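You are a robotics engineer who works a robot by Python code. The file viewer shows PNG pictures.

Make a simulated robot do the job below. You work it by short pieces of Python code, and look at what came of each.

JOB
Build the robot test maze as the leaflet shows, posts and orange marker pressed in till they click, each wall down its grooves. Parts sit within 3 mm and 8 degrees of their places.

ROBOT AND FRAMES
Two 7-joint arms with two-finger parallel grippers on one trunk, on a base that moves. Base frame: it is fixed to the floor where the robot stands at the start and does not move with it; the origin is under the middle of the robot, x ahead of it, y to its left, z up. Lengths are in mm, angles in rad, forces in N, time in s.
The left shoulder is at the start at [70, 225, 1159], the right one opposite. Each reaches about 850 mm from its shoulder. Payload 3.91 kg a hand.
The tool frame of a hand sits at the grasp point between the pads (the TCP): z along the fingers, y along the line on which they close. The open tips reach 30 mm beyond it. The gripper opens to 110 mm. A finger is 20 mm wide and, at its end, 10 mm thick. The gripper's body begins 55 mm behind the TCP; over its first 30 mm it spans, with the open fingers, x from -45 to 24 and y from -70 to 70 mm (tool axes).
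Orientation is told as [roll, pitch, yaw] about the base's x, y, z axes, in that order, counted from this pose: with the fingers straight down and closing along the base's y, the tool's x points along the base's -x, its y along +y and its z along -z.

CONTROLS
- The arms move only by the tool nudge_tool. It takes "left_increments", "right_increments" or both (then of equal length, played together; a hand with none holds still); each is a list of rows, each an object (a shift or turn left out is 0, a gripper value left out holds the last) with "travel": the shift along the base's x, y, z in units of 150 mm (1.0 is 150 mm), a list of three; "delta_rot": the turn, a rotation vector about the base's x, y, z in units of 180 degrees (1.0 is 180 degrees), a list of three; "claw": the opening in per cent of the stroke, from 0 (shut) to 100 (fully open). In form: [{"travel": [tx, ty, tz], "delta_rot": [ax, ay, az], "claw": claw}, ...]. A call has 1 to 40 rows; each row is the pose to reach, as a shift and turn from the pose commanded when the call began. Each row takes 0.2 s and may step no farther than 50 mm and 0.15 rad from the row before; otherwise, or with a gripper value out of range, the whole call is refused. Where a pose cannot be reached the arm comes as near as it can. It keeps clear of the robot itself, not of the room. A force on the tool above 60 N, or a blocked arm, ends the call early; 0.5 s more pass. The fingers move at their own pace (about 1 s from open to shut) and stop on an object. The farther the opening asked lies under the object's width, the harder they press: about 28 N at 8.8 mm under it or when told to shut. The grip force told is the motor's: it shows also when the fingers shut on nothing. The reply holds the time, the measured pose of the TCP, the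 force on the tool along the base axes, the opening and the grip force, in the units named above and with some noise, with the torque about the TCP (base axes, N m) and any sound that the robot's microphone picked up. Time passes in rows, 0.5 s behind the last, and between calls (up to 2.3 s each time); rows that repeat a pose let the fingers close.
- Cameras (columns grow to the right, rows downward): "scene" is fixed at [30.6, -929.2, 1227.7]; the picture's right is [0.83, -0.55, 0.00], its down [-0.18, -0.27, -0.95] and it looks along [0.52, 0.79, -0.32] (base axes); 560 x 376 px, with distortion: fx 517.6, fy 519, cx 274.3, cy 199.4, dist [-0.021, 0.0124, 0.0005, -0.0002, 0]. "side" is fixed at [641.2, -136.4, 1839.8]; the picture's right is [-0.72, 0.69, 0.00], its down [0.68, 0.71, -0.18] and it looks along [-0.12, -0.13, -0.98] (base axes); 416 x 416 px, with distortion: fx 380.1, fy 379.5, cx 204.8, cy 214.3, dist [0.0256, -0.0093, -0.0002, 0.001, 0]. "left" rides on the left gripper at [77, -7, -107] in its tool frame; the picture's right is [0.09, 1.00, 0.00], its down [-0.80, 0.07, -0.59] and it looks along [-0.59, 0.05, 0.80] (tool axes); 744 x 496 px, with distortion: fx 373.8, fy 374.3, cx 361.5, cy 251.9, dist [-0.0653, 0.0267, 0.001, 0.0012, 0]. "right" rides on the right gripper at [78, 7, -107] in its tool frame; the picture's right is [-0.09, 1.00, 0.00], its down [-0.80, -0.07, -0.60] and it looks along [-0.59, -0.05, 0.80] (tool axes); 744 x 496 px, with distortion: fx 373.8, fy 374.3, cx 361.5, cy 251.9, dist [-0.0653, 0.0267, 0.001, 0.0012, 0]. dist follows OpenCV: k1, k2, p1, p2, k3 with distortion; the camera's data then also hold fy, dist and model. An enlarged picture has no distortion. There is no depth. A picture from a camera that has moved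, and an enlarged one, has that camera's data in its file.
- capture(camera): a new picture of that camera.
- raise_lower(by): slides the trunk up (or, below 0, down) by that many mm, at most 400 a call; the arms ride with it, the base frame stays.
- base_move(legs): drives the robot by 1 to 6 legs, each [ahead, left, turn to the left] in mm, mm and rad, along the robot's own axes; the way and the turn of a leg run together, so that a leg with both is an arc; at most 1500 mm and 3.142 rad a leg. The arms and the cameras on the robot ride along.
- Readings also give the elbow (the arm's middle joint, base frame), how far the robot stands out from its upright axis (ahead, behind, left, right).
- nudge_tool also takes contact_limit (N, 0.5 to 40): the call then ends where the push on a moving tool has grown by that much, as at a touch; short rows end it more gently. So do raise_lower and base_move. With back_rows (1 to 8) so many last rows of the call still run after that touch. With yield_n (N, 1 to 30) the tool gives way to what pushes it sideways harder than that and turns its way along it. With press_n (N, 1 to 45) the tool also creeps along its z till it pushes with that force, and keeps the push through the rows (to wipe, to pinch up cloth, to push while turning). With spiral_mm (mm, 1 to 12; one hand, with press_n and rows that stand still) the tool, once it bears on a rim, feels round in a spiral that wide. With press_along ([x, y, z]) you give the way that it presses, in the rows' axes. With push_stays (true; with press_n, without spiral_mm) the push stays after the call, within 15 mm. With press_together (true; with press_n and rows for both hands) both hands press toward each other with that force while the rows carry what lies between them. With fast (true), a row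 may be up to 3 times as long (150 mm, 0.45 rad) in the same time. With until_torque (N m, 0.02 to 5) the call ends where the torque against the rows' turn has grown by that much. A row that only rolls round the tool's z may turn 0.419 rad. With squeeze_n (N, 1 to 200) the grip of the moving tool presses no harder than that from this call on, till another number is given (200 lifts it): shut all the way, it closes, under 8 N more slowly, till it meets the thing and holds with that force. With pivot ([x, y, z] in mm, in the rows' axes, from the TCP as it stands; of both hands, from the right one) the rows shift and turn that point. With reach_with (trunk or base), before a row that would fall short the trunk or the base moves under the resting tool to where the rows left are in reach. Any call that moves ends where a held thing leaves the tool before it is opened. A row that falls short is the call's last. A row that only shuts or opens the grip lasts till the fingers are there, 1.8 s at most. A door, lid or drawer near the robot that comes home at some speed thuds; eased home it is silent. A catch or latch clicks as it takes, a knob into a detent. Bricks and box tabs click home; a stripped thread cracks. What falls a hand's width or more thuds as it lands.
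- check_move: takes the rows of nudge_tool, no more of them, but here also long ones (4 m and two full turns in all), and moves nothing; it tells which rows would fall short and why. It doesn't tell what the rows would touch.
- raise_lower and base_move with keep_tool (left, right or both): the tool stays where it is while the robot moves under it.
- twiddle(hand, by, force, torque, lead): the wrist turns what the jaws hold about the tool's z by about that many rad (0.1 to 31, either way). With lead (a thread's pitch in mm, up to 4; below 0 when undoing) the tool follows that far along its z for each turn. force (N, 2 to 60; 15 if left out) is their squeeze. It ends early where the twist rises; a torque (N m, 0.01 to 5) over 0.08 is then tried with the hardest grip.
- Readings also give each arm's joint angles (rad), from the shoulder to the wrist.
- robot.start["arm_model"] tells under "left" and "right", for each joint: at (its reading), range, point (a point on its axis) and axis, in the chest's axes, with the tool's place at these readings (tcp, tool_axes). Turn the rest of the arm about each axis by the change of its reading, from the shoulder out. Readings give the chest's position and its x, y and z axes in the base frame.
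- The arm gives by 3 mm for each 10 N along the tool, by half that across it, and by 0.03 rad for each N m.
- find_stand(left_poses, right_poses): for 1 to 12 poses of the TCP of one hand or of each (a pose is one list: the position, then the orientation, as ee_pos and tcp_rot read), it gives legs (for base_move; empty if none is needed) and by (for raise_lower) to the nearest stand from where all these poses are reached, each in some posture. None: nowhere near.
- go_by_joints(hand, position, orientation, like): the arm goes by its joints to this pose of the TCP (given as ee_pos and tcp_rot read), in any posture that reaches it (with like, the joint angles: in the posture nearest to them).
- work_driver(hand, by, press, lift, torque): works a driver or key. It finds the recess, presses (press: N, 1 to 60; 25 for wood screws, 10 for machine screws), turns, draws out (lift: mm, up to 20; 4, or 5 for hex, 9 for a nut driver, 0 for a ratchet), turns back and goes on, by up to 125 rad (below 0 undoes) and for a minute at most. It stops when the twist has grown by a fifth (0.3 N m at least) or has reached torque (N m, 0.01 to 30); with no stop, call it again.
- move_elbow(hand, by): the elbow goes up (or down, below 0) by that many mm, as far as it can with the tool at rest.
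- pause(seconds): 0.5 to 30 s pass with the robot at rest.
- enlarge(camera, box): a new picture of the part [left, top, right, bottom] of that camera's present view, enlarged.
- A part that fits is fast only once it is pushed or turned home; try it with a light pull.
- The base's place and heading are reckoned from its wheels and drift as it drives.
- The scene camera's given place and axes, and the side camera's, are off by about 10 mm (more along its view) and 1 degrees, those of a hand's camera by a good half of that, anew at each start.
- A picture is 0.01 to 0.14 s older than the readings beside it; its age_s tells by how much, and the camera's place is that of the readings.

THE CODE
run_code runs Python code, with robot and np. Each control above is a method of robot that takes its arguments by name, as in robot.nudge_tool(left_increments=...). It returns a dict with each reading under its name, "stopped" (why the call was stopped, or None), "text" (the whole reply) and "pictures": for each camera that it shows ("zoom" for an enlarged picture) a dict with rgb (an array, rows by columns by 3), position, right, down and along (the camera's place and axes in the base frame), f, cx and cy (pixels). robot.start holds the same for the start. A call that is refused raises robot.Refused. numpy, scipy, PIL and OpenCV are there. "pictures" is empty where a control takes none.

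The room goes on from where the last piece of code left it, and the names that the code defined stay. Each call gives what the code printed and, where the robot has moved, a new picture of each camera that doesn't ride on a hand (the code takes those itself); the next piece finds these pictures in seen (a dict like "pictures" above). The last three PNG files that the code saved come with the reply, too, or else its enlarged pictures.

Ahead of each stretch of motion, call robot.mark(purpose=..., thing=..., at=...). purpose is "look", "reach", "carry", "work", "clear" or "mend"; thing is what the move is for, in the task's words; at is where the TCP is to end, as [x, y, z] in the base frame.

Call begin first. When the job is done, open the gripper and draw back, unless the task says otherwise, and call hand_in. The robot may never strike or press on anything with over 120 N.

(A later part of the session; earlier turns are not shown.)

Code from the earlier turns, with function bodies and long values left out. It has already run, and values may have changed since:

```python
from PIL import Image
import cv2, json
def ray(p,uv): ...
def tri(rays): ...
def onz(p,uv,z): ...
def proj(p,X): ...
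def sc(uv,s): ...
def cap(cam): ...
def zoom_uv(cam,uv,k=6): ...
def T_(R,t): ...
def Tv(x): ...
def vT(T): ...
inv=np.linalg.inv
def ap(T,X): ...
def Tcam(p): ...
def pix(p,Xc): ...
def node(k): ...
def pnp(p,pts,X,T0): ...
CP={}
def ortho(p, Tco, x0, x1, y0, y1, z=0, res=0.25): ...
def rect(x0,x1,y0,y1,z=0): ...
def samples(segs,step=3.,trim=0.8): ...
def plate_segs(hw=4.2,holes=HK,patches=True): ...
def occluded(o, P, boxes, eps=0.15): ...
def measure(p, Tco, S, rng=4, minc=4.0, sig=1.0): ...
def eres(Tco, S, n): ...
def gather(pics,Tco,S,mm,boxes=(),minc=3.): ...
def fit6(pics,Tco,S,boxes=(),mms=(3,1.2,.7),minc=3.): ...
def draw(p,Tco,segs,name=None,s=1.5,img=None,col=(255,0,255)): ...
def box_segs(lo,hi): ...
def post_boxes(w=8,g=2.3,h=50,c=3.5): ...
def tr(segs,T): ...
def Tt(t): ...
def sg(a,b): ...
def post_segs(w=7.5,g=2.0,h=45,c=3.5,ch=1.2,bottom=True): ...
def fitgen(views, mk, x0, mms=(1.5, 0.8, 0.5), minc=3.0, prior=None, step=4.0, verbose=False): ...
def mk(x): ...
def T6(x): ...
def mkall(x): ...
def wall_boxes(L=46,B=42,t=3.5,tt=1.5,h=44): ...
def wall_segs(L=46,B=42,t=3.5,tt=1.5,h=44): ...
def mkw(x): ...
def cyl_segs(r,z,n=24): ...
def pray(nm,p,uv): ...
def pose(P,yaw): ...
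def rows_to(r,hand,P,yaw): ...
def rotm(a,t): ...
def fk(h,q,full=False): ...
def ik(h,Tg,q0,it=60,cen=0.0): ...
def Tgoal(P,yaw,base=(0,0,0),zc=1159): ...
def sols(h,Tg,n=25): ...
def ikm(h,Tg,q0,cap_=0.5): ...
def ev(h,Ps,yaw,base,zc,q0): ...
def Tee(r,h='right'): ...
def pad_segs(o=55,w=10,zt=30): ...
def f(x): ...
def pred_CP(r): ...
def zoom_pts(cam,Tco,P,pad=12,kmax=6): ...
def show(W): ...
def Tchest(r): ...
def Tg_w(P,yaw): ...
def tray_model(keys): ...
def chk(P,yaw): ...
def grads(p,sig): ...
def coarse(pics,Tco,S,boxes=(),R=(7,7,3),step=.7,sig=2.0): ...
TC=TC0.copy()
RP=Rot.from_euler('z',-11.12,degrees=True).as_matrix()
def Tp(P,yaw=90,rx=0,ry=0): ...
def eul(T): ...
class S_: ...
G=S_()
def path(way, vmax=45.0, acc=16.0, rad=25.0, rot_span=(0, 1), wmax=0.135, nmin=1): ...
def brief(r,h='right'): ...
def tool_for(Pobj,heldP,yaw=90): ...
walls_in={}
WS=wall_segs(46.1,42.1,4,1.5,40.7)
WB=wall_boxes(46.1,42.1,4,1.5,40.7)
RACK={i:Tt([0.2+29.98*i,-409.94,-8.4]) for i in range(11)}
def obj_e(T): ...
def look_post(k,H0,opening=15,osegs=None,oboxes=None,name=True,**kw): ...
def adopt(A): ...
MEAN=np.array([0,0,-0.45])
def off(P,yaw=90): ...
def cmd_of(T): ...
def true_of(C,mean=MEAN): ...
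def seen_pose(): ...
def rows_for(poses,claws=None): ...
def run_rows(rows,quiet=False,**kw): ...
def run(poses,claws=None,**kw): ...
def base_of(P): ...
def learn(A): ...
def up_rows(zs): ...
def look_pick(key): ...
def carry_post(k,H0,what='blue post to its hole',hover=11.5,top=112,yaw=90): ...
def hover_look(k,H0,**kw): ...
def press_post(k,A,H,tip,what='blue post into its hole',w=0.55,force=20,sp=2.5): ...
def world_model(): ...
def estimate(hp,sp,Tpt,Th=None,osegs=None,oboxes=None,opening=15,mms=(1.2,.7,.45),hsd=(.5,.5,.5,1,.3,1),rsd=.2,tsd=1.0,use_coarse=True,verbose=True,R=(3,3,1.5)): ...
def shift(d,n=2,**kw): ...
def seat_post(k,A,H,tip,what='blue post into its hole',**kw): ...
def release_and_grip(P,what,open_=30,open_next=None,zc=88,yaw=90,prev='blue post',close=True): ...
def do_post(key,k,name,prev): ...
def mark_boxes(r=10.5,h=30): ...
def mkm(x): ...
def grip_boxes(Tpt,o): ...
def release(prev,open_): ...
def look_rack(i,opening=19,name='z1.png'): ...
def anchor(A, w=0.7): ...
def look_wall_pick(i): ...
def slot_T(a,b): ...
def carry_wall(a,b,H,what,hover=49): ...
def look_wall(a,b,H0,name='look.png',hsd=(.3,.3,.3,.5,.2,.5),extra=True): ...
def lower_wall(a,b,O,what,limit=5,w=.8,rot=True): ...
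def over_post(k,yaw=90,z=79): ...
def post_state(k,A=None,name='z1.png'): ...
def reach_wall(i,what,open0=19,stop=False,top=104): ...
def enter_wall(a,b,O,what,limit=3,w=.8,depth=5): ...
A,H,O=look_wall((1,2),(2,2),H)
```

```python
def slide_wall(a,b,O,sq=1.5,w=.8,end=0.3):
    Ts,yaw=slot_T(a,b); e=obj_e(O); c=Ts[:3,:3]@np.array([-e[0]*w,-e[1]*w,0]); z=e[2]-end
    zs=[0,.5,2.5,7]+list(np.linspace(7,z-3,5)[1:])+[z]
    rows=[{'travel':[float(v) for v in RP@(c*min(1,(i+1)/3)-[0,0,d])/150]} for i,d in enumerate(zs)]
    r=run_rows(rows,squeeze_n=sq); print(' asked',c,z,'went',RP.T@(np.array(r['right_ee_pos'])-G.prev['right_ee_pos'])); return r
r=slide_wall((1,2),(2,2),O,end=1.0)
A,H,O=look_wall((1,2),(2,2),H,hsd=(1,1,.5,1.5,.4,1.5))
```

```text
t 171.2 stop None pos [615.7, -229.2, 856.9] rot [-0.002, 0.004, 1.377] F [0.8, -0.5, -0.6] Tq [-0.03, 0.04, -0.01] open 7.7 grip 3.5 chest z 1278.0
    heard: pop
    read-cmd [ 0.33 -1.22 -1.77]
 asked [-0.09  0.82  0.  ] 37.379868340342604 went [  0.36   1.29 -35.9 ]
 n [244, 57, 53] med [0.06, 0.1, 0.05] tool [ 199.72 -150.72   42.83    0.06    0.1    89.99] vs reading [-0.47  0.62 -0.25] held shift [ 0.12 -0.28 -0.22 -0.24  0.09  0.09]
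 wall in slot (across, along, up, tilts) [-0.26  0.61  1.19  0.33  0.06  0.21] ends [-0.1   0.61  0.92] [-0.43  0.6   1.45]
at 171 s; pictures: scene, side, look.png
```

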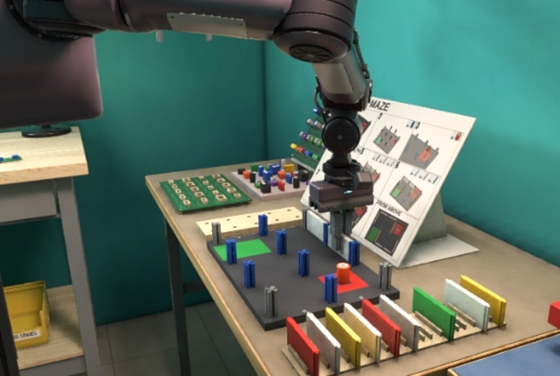

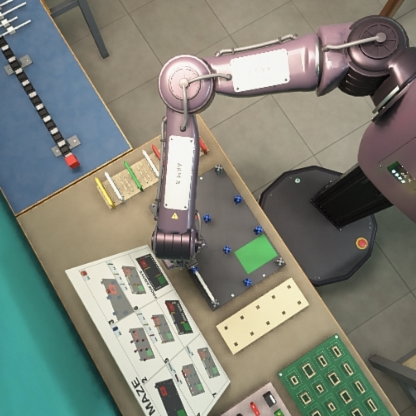

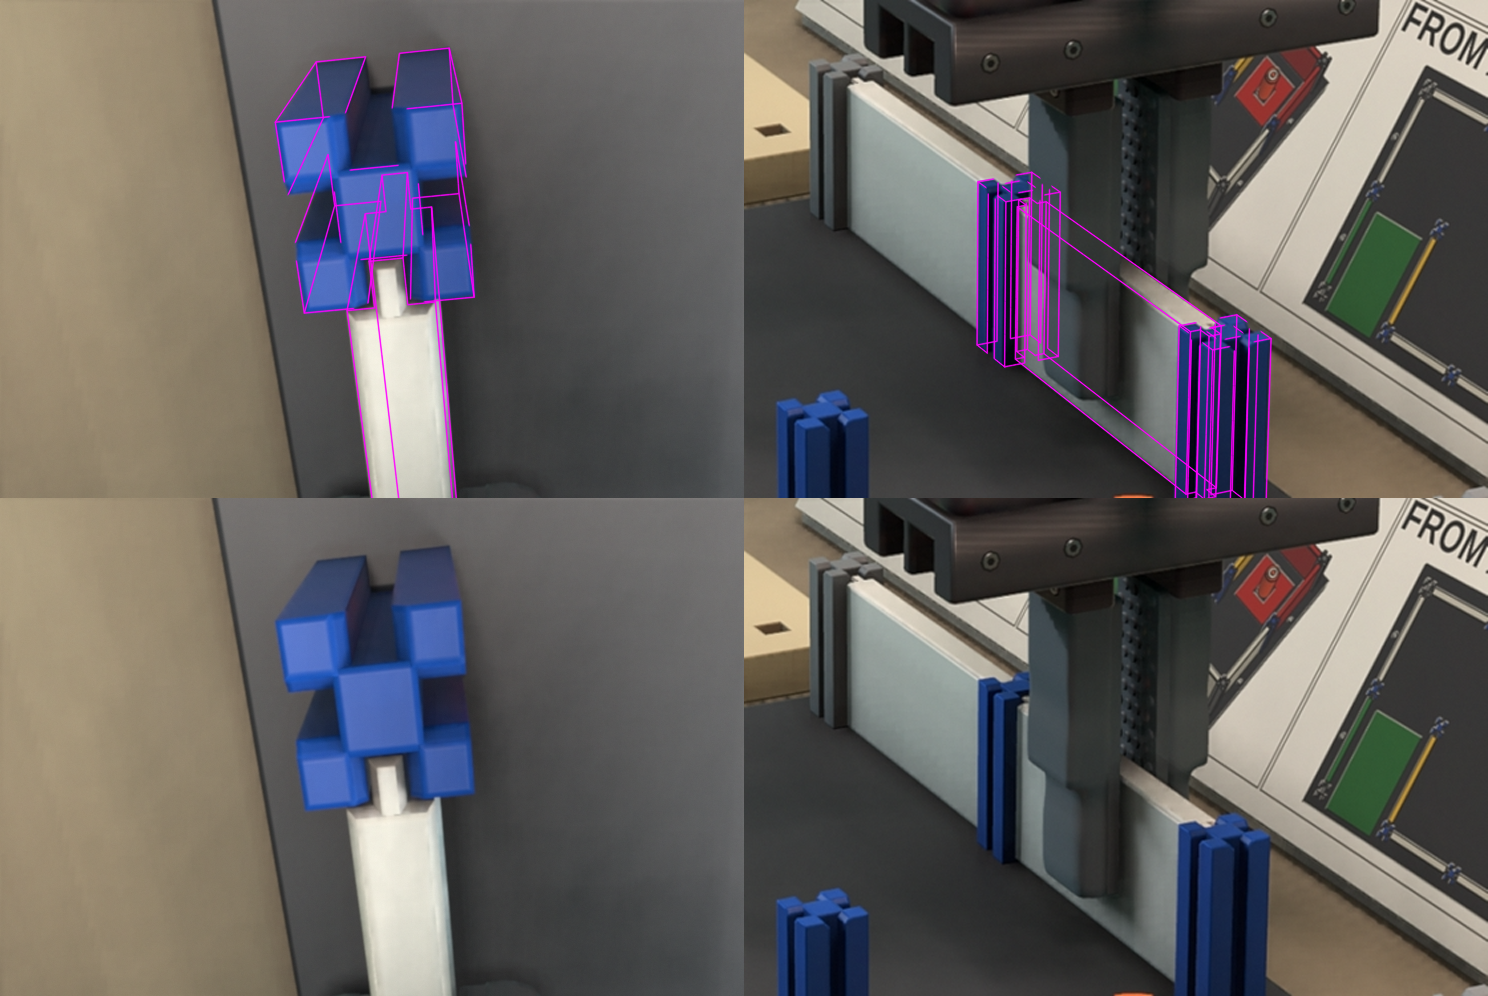

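```python
robot.mark(purpose='clear',thing='white wall',at=base_of(G.true[:3,3]))
r=run_rows([{'claw':19/110*100}],squeeze_n=200); walls_in[((1,2),(2,2))]=slot_T((1,2),(2,2))[0]
G.cmd[:3,3]=0.25*G.cmd[:3,3]+0.75*(np.array(r['right_ee_pos'])-MEAN); G.true=true_of(G.cmd)
r=over_post((1,2))
def quick():
    A0=seen_pose(); hp=[zoom_pts('right',inv(A0@TC),A0[:3,3]*[1,1,0]+np.array([[-110,-70,0],[20,-70,44],[-110,30,44],[20,30,0]]),pad=4)]
    A,_=estimate(hp,[],A0,opening=0,rsd=.05,verbose=False); q=G.cur
    print(q['time_s'],'read',A0[:3,3],'seen',A[:3,3],'age',hp[0]['age_s'],'rot',q['right_tcp_rot'],'chest',q['chest position'],np.array(q['chest axes'][2][:2])*1000,'left',q['left_ee_pos'])
quick()
for i in range(4):
    G.cur=robot.pause(seconds=0.5); quick()
```

```text
t 172.0 stop None pos [615.4, -229.4, 857.3] rot [0.0, 0.006, 1.377] F [-0.8, -0.2, 0.3] Tq [0.01, -0.01, 0.01] open 18.7 grip 0.0 chest z 1278.0
    read-cmd [ 0.03 -1.42 -1.37]
t 174.0 stop None pos [627.8, -179.0, 891.5] rot [0.0, 0.006, 1.377] F [0.6, 0.4, -0.4] Tq [-0.02, 0.01, -0.01] open 0.2 grip 22.0 chest z 1272.7
    read-cmd [ 2.14 -0.12 -1.76]
174.0 read [202.13 -99.69  77.68] seen [201.72 -99.89  78.4 ] age 0.053 rot [0.0, 0.006, 1.377] chest [116.7, 5.2, 1272.7] [4.1 0.1] left [549.5, 277.6, 1227.6]
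174.5 read [201.81 -99.65  77.79] seen [201.46 -99.88  78.49] age 0.027 rot [0.0, 0.006, 1.377] chest [116.7, 5.3, 1272.6] [4.1 0.2] left [549.5, 277.7, 1227.5]
175.0 read [201.81 -99.65  77.79] seen [201.49 -99.93  78.55] age 0.036 rot [0.0, 0.006, 1.377] chest [116.7, 5.3, 1272.6] [4.1 0.2] left [549.5, 277.8, 1227.5]
175.5 read [201.91 -99.63  77.79] seen [201.52 -99.93  78.56] age 0.044 rot [0.0, 0.006, 1.377] chest [116.7, 5.3, 1272.6] [4.1 0.2] left [549.5, 277.7, 1227.5]
176.1 read [201.81 -99.65  77.79] seen [201.48 -99.93  78.54] age 0.052 rot [0.0, 0.006, 1.377] chest [116.7, 5.3, 1272.6] [4.1 0.2] left [549.5, 277.7, 1227.5]
at 176 s; pictures: scene, side, 404_zoom.png, 406_zoom.png, 408_zoom.png
```

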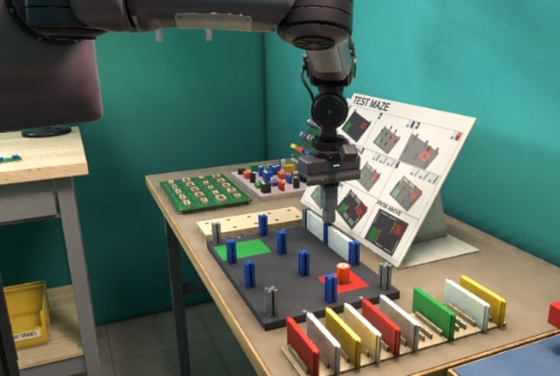

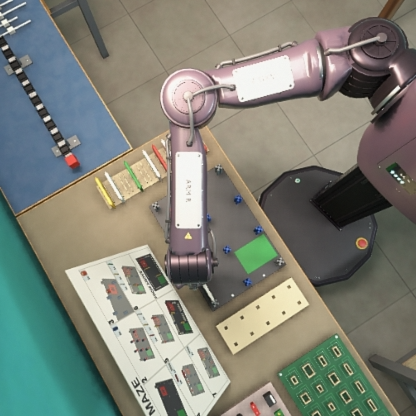

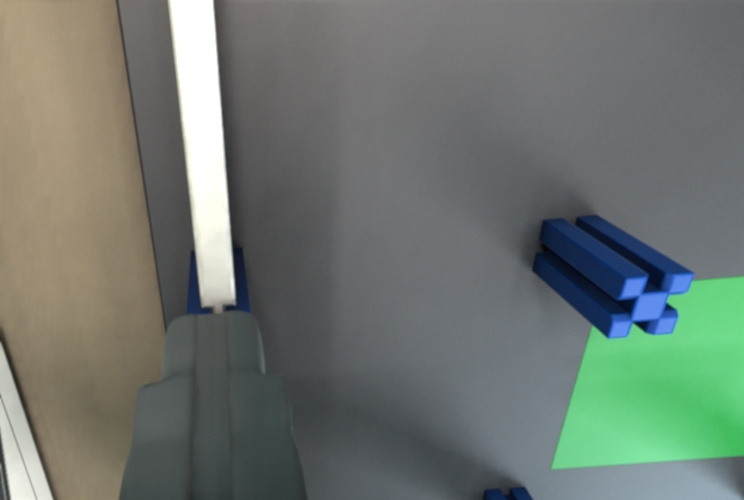

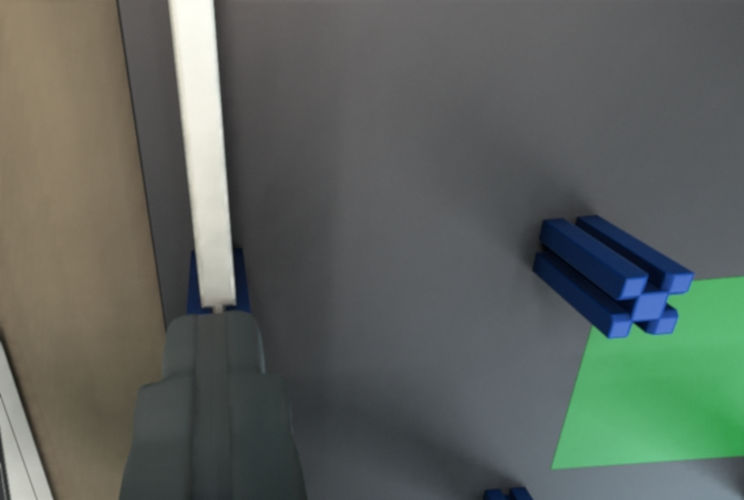

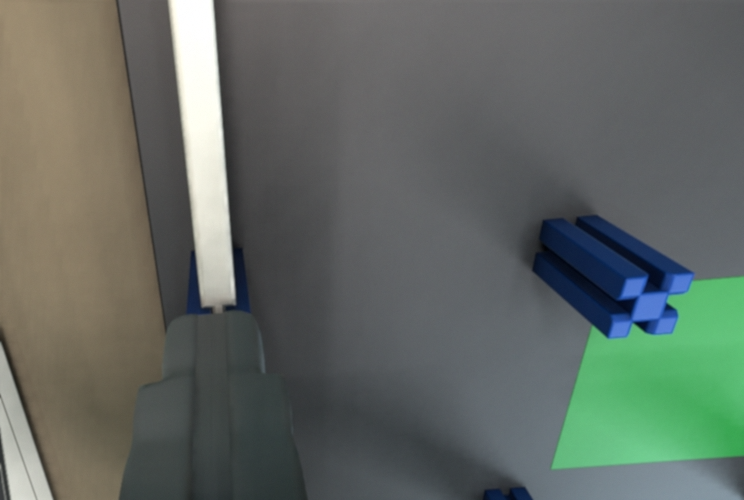

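```python
def tip_press(k,corr=True):
    A0=seen_pose(); c=(node(k)-A0[:3,3])*[1,1,0]*(0.7 if corr else 0)
    row={'travel':[float(v) for v in RP@c/150]}
    return run_rows([row]*7,press_n=16)
r=tip_press((1,2)); print(r.get('heard'))
def hop_to(k,yaw=90):
    S=G.true[:3,3].copy(); n=node(k)
    robot.mark(purpose='mend',thing='blue post that came unclicked',at=base_of(n+[0,0,74]))
    ps_=path([[S[0],S[1],92],[n[0],n[1],92],Tp(n+[0,0,79],yaw)],rad=12)
    return run(ps_)
```

```text
t 177.7 stop None pos [625.0, -179.3, 888.4] rot [-0.002, 0.006, 1.377] F [-2.5, -1.2, 16.4] Tq [-0.01, 0.08, 0.03] open 0.2 grip 21.7 chest z 1273.7
    heard: snap
    read-cmd [0. 0. 0.]
snap
at 178 s; pictures: scene, side
```

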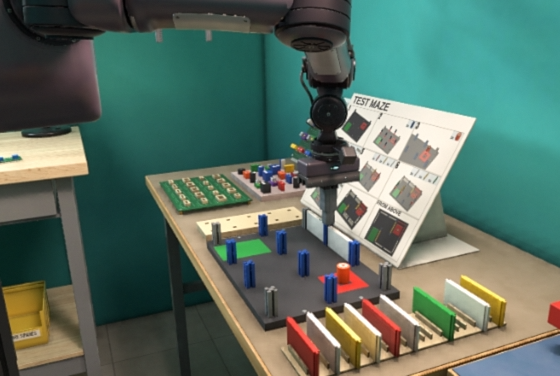

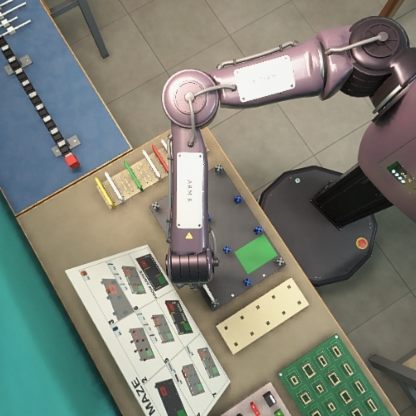

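```python
def hop_to(k,yaw=90):
    G.cmd[2,3]-=0.28*max(G.cur['right_wrist_force'][2],0); G.true=true_of(G.cmd)
    S=G.true[:3,3].copy(); n=node(k)
    robot.mark(purpose='mend',thing='blue post that came unclicked',at=base_of(n+[0,0,74]))
    ps_=path([[S[0],S[1],94],[n[0],n[1],94],Tp(n+[0,0,80],yaw)],rad=12)
    return run(ps_)
r=hop_to((2,2)); print(eul(seen_pose())); assert 'pop' not in r['text']
r=tip_press((2,2)); print(r.get('heard'))
```

```text
t 179.7 stop None pos [604.5, -275.9, 892.7] rot [0.0, 0.006, 1.377] F [-0.9, -0.2, -0.2] Tq [0.01, -0.01, -0.01] open 0.2 grip 22.1 chest z 1275.9
    read-cmd [-1.63  0.71 -1.68]
[ 198.27 -199.62   78.78   -0.06    0.17   90.  ]
t 181.2 stop None pos [605.8, -276.3, 888.1] rot [-0.001, 0.005, 1.374] F [-3.3, -2.1, 16.0] Tq [0.0, 0.11, -0.1] open 0.2 grip 21.7 chest z 1276.3
    heard: snap
    read-cmd [0. 0. 0.]
snap
at 181 s; pictures: scene, side
```

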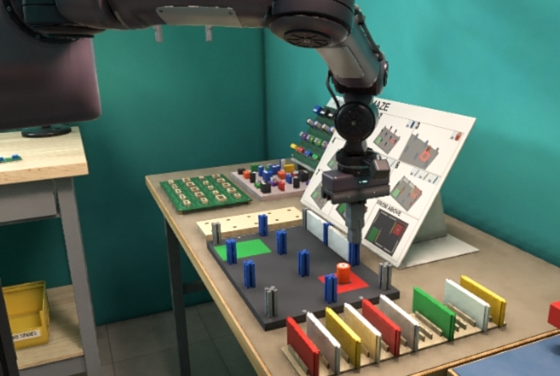

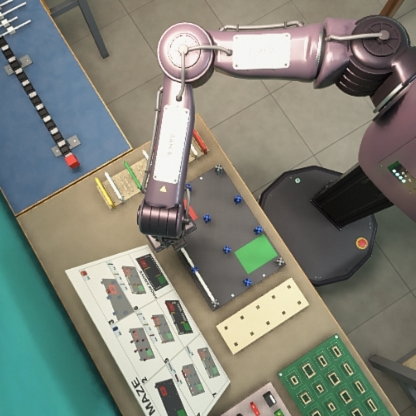

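```python
def carry_wall(a,b,H,what,hover=48):
    Ts,yaw=slot_T(a,b); goal=tool_for(Ts[:3,3]+[0,0,hover],H[:3,3],yaw); S=G.true[:3,3].copy(); top=H[2,3]+80
    robot.mark(purpose='carry',thing=what,at=base_of(goal[:3,3]-[0,0,hover-44]))
    L=np.linalg.norm(goal[:2,3]-S[:2])+top-S[2]+32; f0=(top-S[2]-18)/L
    ps_=path([[S[0],S[1],top],[goal[0,3],goal[1,3],top],goal],rad=22,rot_span=(f0,1-22/L))
    r=run(ps_+[ps_[-1]]); assert not r['stopped'] and 'pop' not in r['text']; return r
G.cmd[2,3]-=0.28*16+1.0; G.true=true_of(G.cmd)
H=reach_wall(4,'red wall',open0=None)
G.cmd[:3,3]=0.4*G.cmd[:3,3]+0.6*(np.array(G.cur['right_ee_pos'])-MEAN); G.true=true_of(G.cmd)
r=carry_wall((2,2),(3,2),H,'red wall to the far right grooves')
A,H,O=look_wall((2,2),(3,2),H); learn(A)
```

```text
t 185.4 stop None pos [487.8, -468.6, 848.6] rot [0.003, 0.003, 1.375] F [-2.0, 0.0, -0.6] Tq [0.01, 0.03, -0.01] open 7.3 grip 28.2 chest z 1277.0
    read-cmd [ 0.56 -1.41 -1.15]
 n [187] med [0.04] tool [ 120.83 -410.75   34.61    0.16    0.13   89.81] vs reading [-0.11  0.45 -1.  ] 
 n [160, 92, 86] med [0.04, 0.06, 0.08] tool [ 120.82 -410.76   34.6     0.16    0.02   89.8 ] vs reading [-0.02 -0.01 -0.01] held shift [-0.03 -0.08  0.01 -0.09 -0.21 -0.03]
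 wall in tool [-0.84 -0.19 42.99] wall - rack [ 0.87  0.14  0.01  0.08 -0.08 -0.03]
t 188.1 stop None pos [595.6, -324.4, 904.8] rot [-0.003, 0.008, 1.383] F [0.3, 0.4, -0.6] Tq [-0.05, 0.01, 0.04] open 7.3 grip 28.3 chest z 1276.1
    read-cmd [-0.42  1.9  -0.49]
 n [399, 170, 118] med [0.07, 0.08, 0.05] tool [ 199.28 -249.56   91.5    -0.12   -0.19   90.25] vs reading [ 0.25 -0.5   0.55] held shift [-0.16  0.11  0.09  0.09 -0.01 -0.31]
 wall in slot (across, along, up, tilts) [-0.5   1.01 48.81 -0.32 -0.13  0.34] ends [-0.23  1.01 49.07] [-0.77  1.01 48.56]
at 188 s; pictures: scene, side, pick.png, look.png
```

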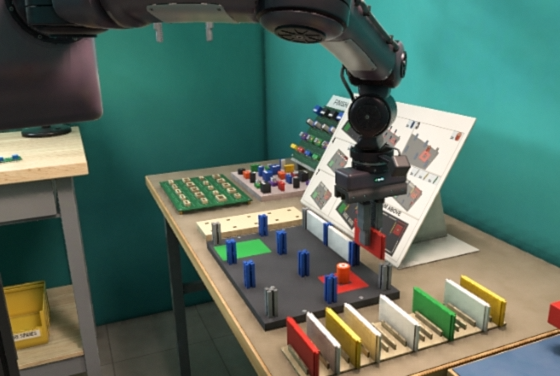

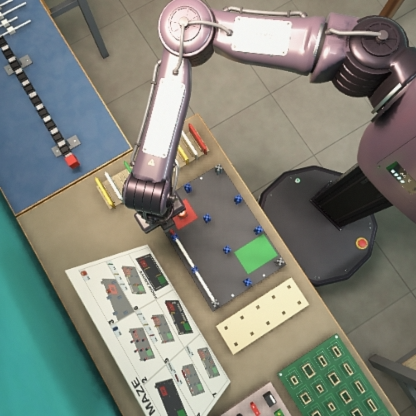

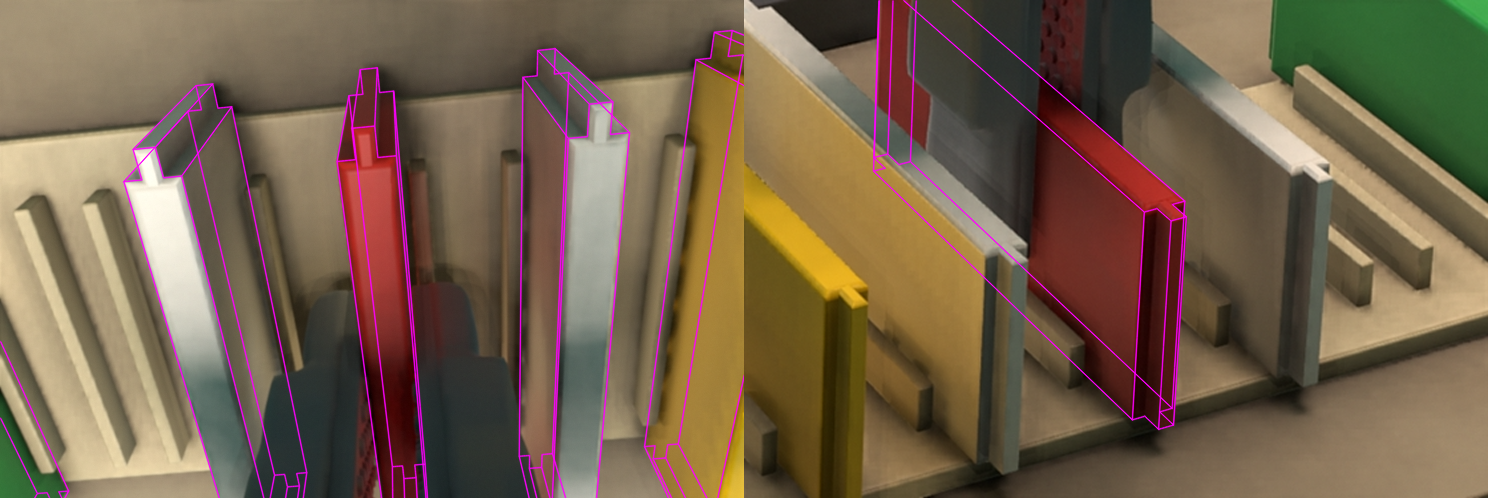

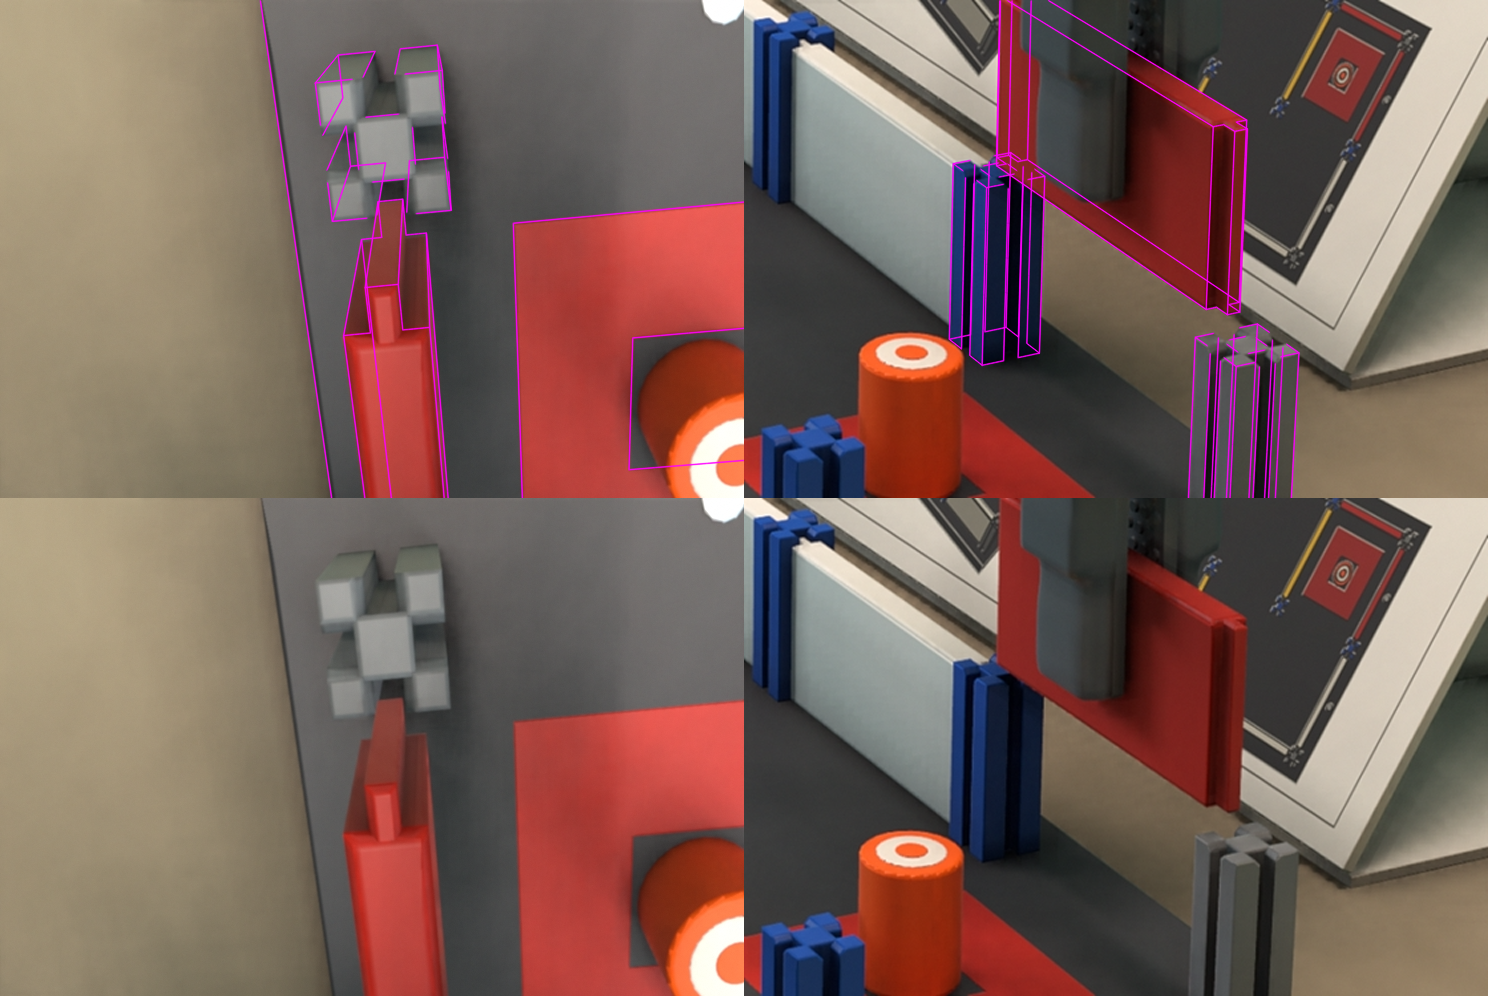

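```python
def approach_wall(a,b,O,zt,w=.65,limit=None,rot=True):
    Ts,yaw=slot_T(a,b); e=obj_e(O); c=Ts[:3,:3]@np.array([-e[0]*w,-e[1]*w,0]); dz=e[2]-zt
    er=np.where(np.abs(e[3:])>.3,e[3:],0)*(1 if rot else 0)
    rv=RP@Ts[:3,:3]@np.radians(-er*.6); c=c-RP.T@np.cross(rv,[0,0,-44.])
    rows=[{'travel':[float(v) for v in RP@(c*fc-[0,0,dz*fz])/150],'delta_rot':[float(v) for v in rv*fc/np.pi]} for fc,fz in ((.8,.4),(1,.8),(1,1),(1,1))]
    kw={} if limit is None else dict(contact_limit=limit)
    r=run_rows(rows,**kw); print(' asked (slot axes)',Ts[:3,:3].T@c,round(-dz,2)); return r
robot.mark(purpose='work',thing='red wall into its grooves',at=base_of(G.true[:3,3]-[0,0,5]))
r=approach_wall((2,2),(3,2),O,45.3)
A,H,O=look_wall((2,2),(3,2),H)
```

```text
t 189.0 stop None pos [596.1, -325.5, 900.4] rot [-0.007, 0.0, 1.373] F [-0.1, 0.1, -0.2] Tq [0.0, -0.01, 0.03] open 7.3 grip 28.2 chest z 1276.1
    read-cmd [-0.08  1.65 -1.37]
 asked (slot axes) [ 0.32 -0.8   0.  ] -3.51
 n [387, 167, 134] med [0.08, 0.08, 0.07] tool [ 200.11 -250.42   87.37    0.38   -0.34   89.76] vs reading [ 0.31 -0.27  0.66] held shift [-0.02 -0.03 -0.04  0.02  0.   -0.09]
 wall in slot (across, along, up, tilts) [ 0.43  0.53 44.78  0.23 -0.26 -0.12] ends [ 0.34  0.53 44.6 ] [ 0.52  0.53 44.96]
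at 189 s; pictures: scene, side, look.png
```

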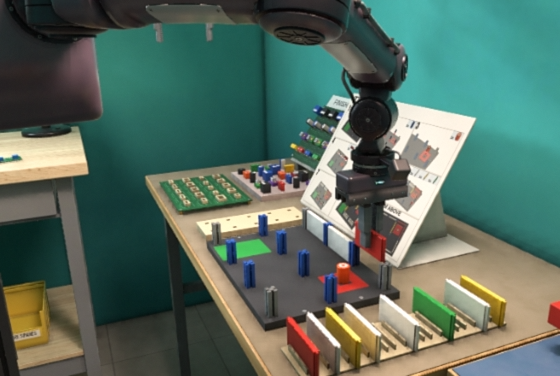

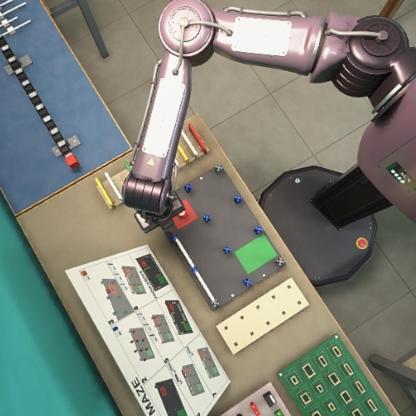

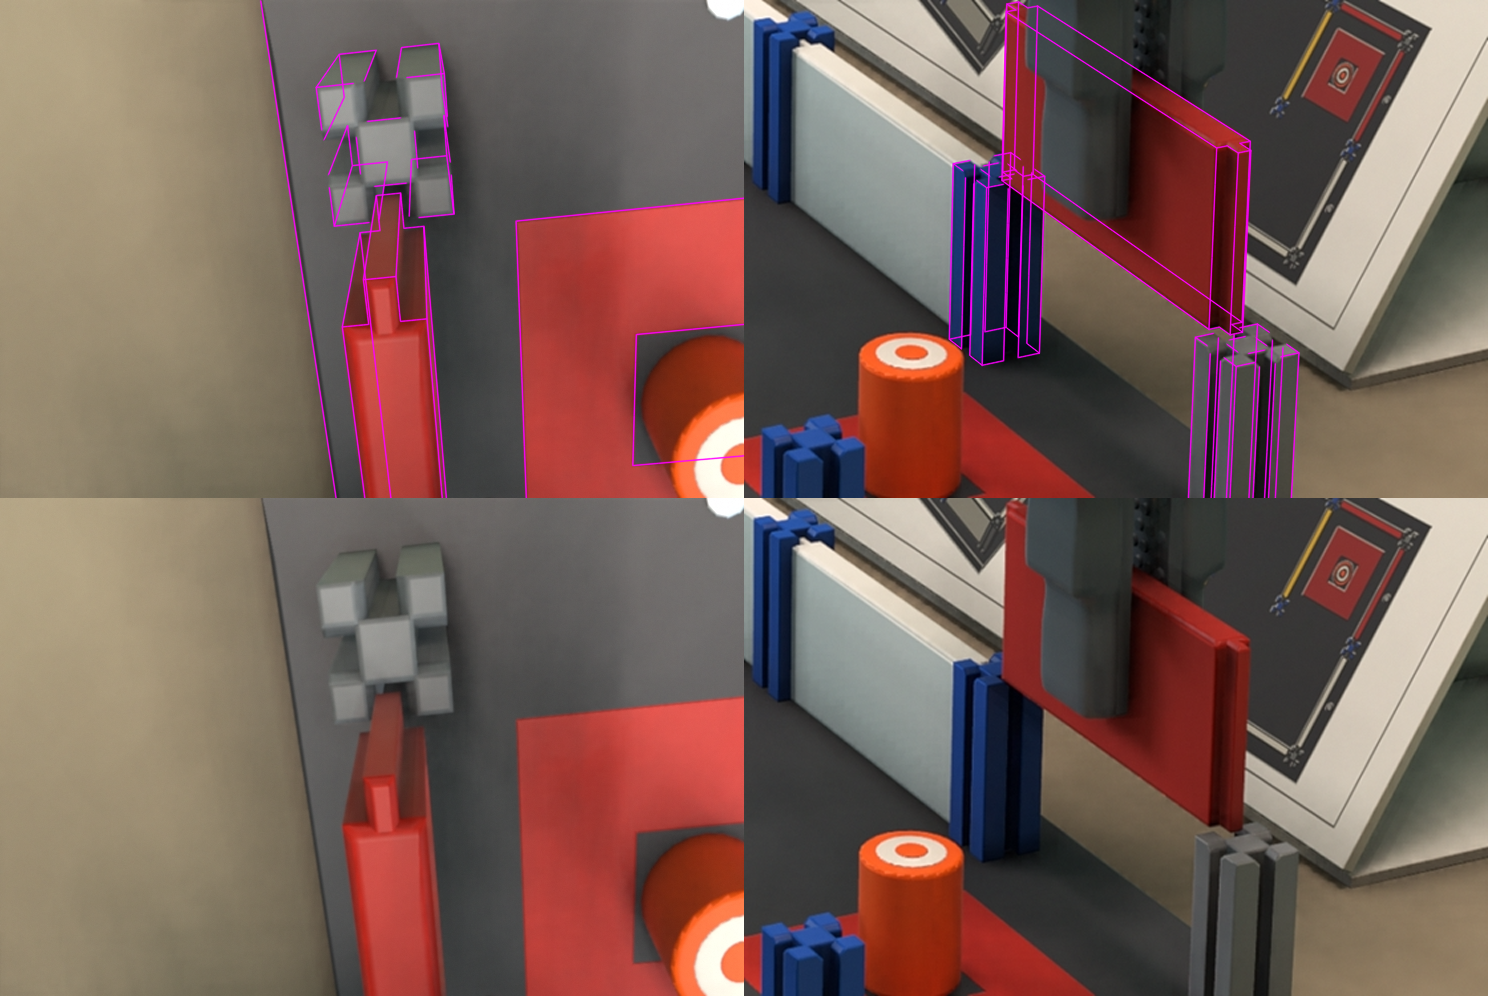

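```python
def step_wall(a,b,d,limit=2.5):
    Ts,yaw=slot_T(a,b); d=Ts[:3,:3]@np.array(d,float)
    rows=[{'travel':[float(v) for v in RP@(d*[fc,fc,fz])/150]} for fc,fz in ((.8,.4),(1,1),(1,1))]
    return run_rows(rows,contact_limit=limit)
r=step_wall((2,2),(3,2),[0,-.45,-1.4])
A,H,O=look_wall((2,2),(3,2),H)
```

```text
t 189.8 stop None pos [595.8, -327.6, 899.9] rot [-0.007, 0.0, 1.373] F [0.2, -0.2, -1.1] Tq [-0.02, 0.0, 0.0] open 7.3 grip 28.2 chest z 1276.1
    read-cmd [-0.3  -0.01 -0.47]
 n [391, 170, 134] med [0.07, 0.08, 0.07] tool [ 199.88 -251.21   86.42    0.39   -0.37   89.77] vs reading [-0.04  1.06  0.22] held shift [-0.01  0.06  0.02  0.07  0.01 -0.  ]
 wall in slot (across, along, up, tilts) [ 0.2  -0.36 43.83  0.18 -0.28 -0.12] ends [ 0.1  -0.36 43.69] [ 0.3  -0.36 43.98]
at 190 s; pictures: scene, side, look.png
```

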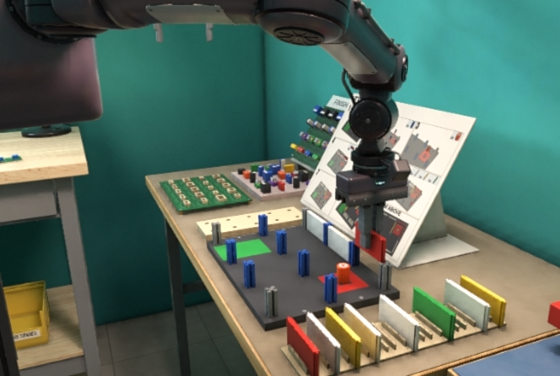

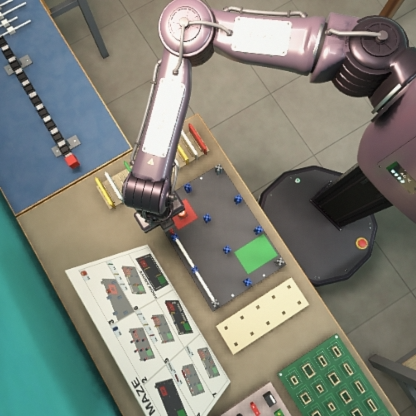

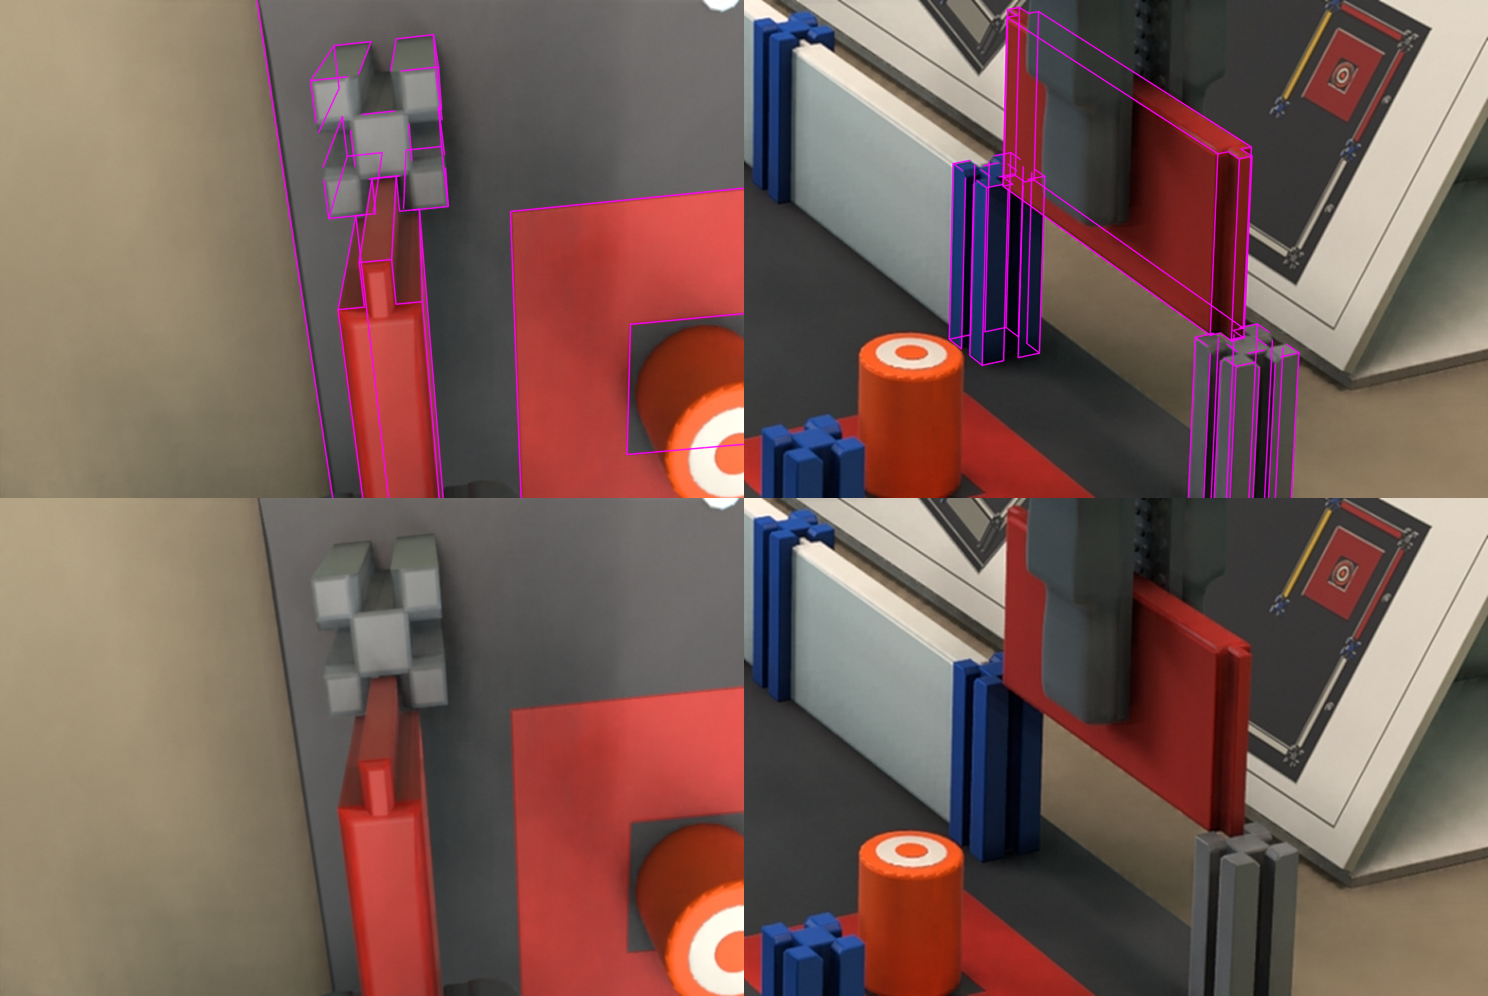

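```python
r=step_wall((2,2),(3,2),[0,0,-2.0])
A,H,O=look_wall((2,2),(3,2),H)
```

```text
t 190.8 stop None pos [595.4, -326.8, 898.8] rot [-0.007, -0.002, 1.373] F [0.0, -0.4, 1.4] Tq [0.05, 0.03, 0.0] open 7.3 grip 28.3 chest z 1276.1
    read-cmd [-0.7   0.79  0.43]
 n [385, 168, 134] med [0.07, 0.1, 0.08] tool [ 200.1  -251.05   85.08    0.49   -0.37   89.8 ] vs reading [ 0.74  0.51 -0.02] held shift [ 0.02 -0.01  0.01  0.01  0.01 -0.06]
 wall in slot (across, along, up, tilts) [ 0.43 -0.12 42.55  0.29 -0.3  -0.11] ends [ 0.34 -0.12 42.32] [ 0.51 -0.12 42.79]
at 191 s; pictures: scene, side, look.png
```

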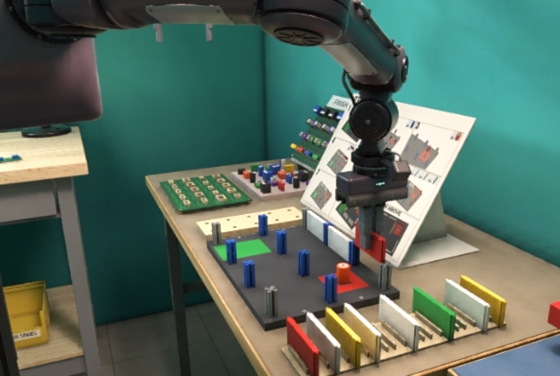

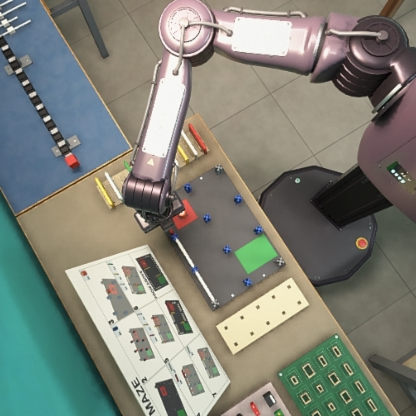

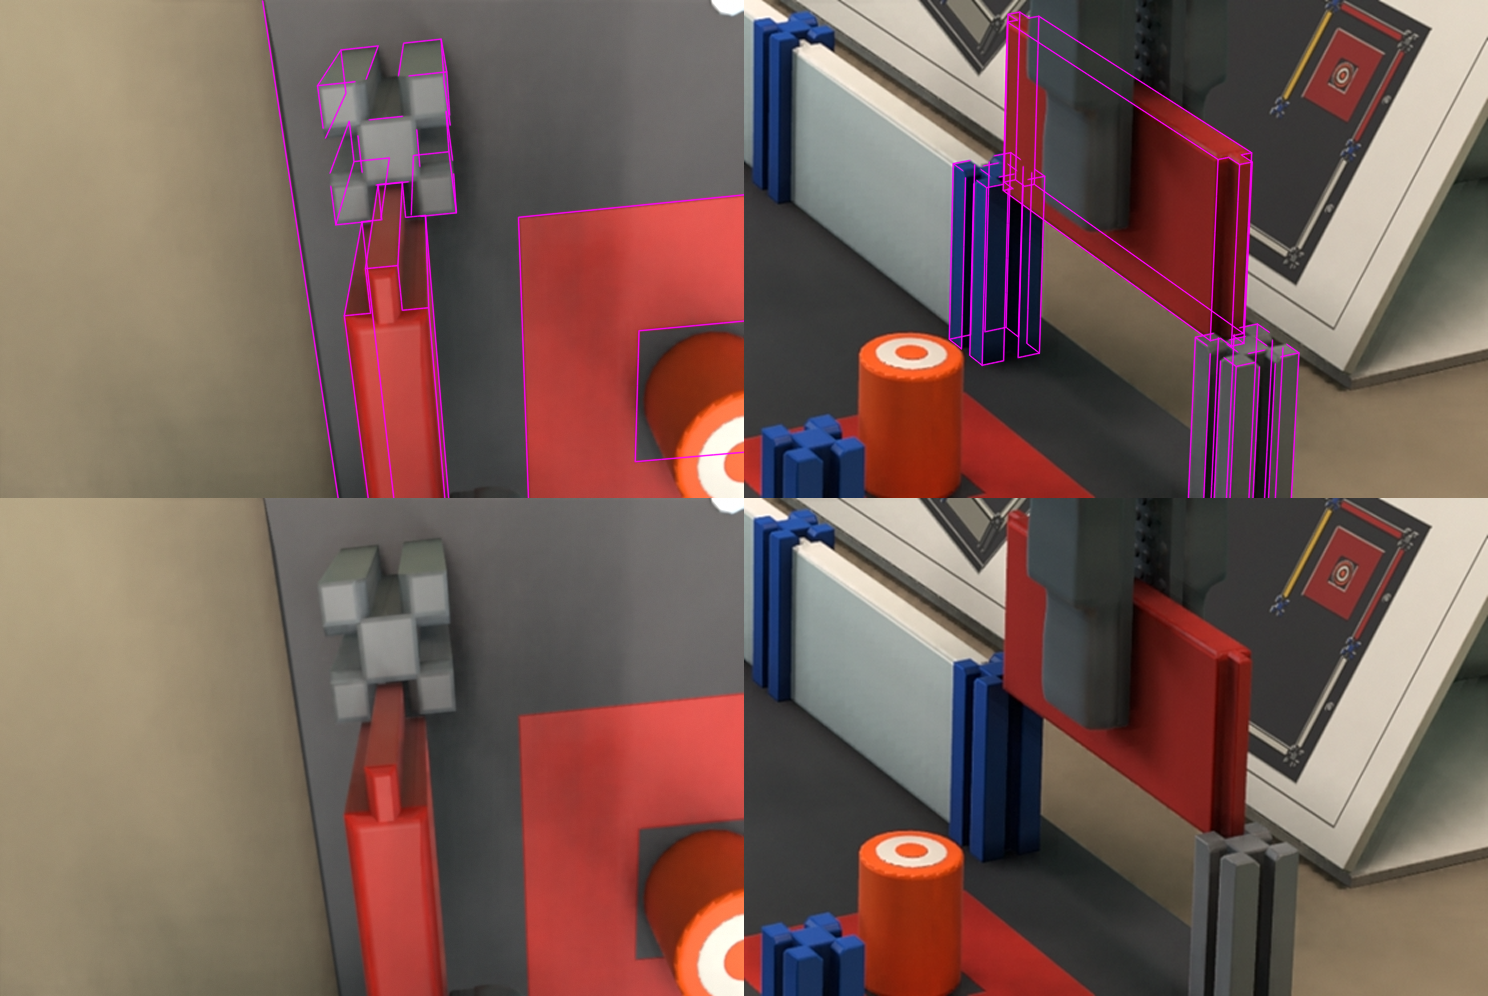

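```python
def let_slide(a,b,what,name='look.png'):
    robot.mark(purpose='work',thing=what+' let slide down its grooves',at=base_of(G.true[:3,3]))
    r=run_rows([{'claw':12/110*100}]); Ts,yaw=slot_T(a,b); A0=seen_pose(); T=inv(A0@TC)
    hp=[zoom_pts('right',T,ap(Ts,[[-16,-60,44],[16,-60,44],[-16,-60,0],[16,-35,0],[0,0,41]]),pad=4)]
    sp=[zoom_pts('scene',CP['scene'],[ap(Ts,[0,0,30])])]
    A,H=estimate(hp,sp,A0,inv(A0)@Ts,WS,WB,opening=12,hsd=(.5,.5,.5,1.5,1.5,1.5),R=(2,2,1.5),tsd=1.2); O=inv(Ts)@A@H; print(' wall in slot',obj_e(O),'heard',r.get('heard'))
    i1=draw(hp[0],inv(A@TC),tr(WS,Ts),s=1); i2=draw(sp[0],CP['scene'],tr(WS,Ts),s=744/560); j2=cv2.resize(sp[0]['rgb'],None,fx=744/560,fy=744/560,interpolation=cv2.INTER_CUBIC); h=min(len(i1),len(i2))
    Image.fromarray(np.vstack([np.hstack([i1[:h],i2[:h]]),np.hstack([hp[0]['rgb'][:h],j2[:h]])])).save(name)
    walls_in[(a,b)]=Ts; G.cmd[:3,3]=0.3*G.cmd[:3,3]+0.7*cmd_of(T_(G.true[:3,:3],A[:3,3]))[:3,3]; G.true=true_of(G.cmd)
    return r,O
r,O=let_slide((2,2),(3,2),'red wall')
```

```text
t 192.1 stop None pos [594.6, -325.3, 898.2] rot [-0.005, -0.003, 1.375] F [-0.7, 0.3, -0.2] Tq [0.0, 0.04, -0.01] open 12.3 grip 0.2 chest z 1276.1
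    read-cmd [-1.5   2.29 -0.17]
 n [125, 44, 90] med [0.02, 0.06, 0.09] tool [ 199.22 -251.07   84.37    0.46   -0.37   89.8 ] vs reading [ 0.93 -0.83 -0.13] held shift [-0.1   0.05  0.09  1.88  0.85 -0.93]
 wall in slot [ 0.29 -2.79  0.78 -0.05 -0.15 -0.18] heard None
at 192 s; pictures: scene, side, look.png
```

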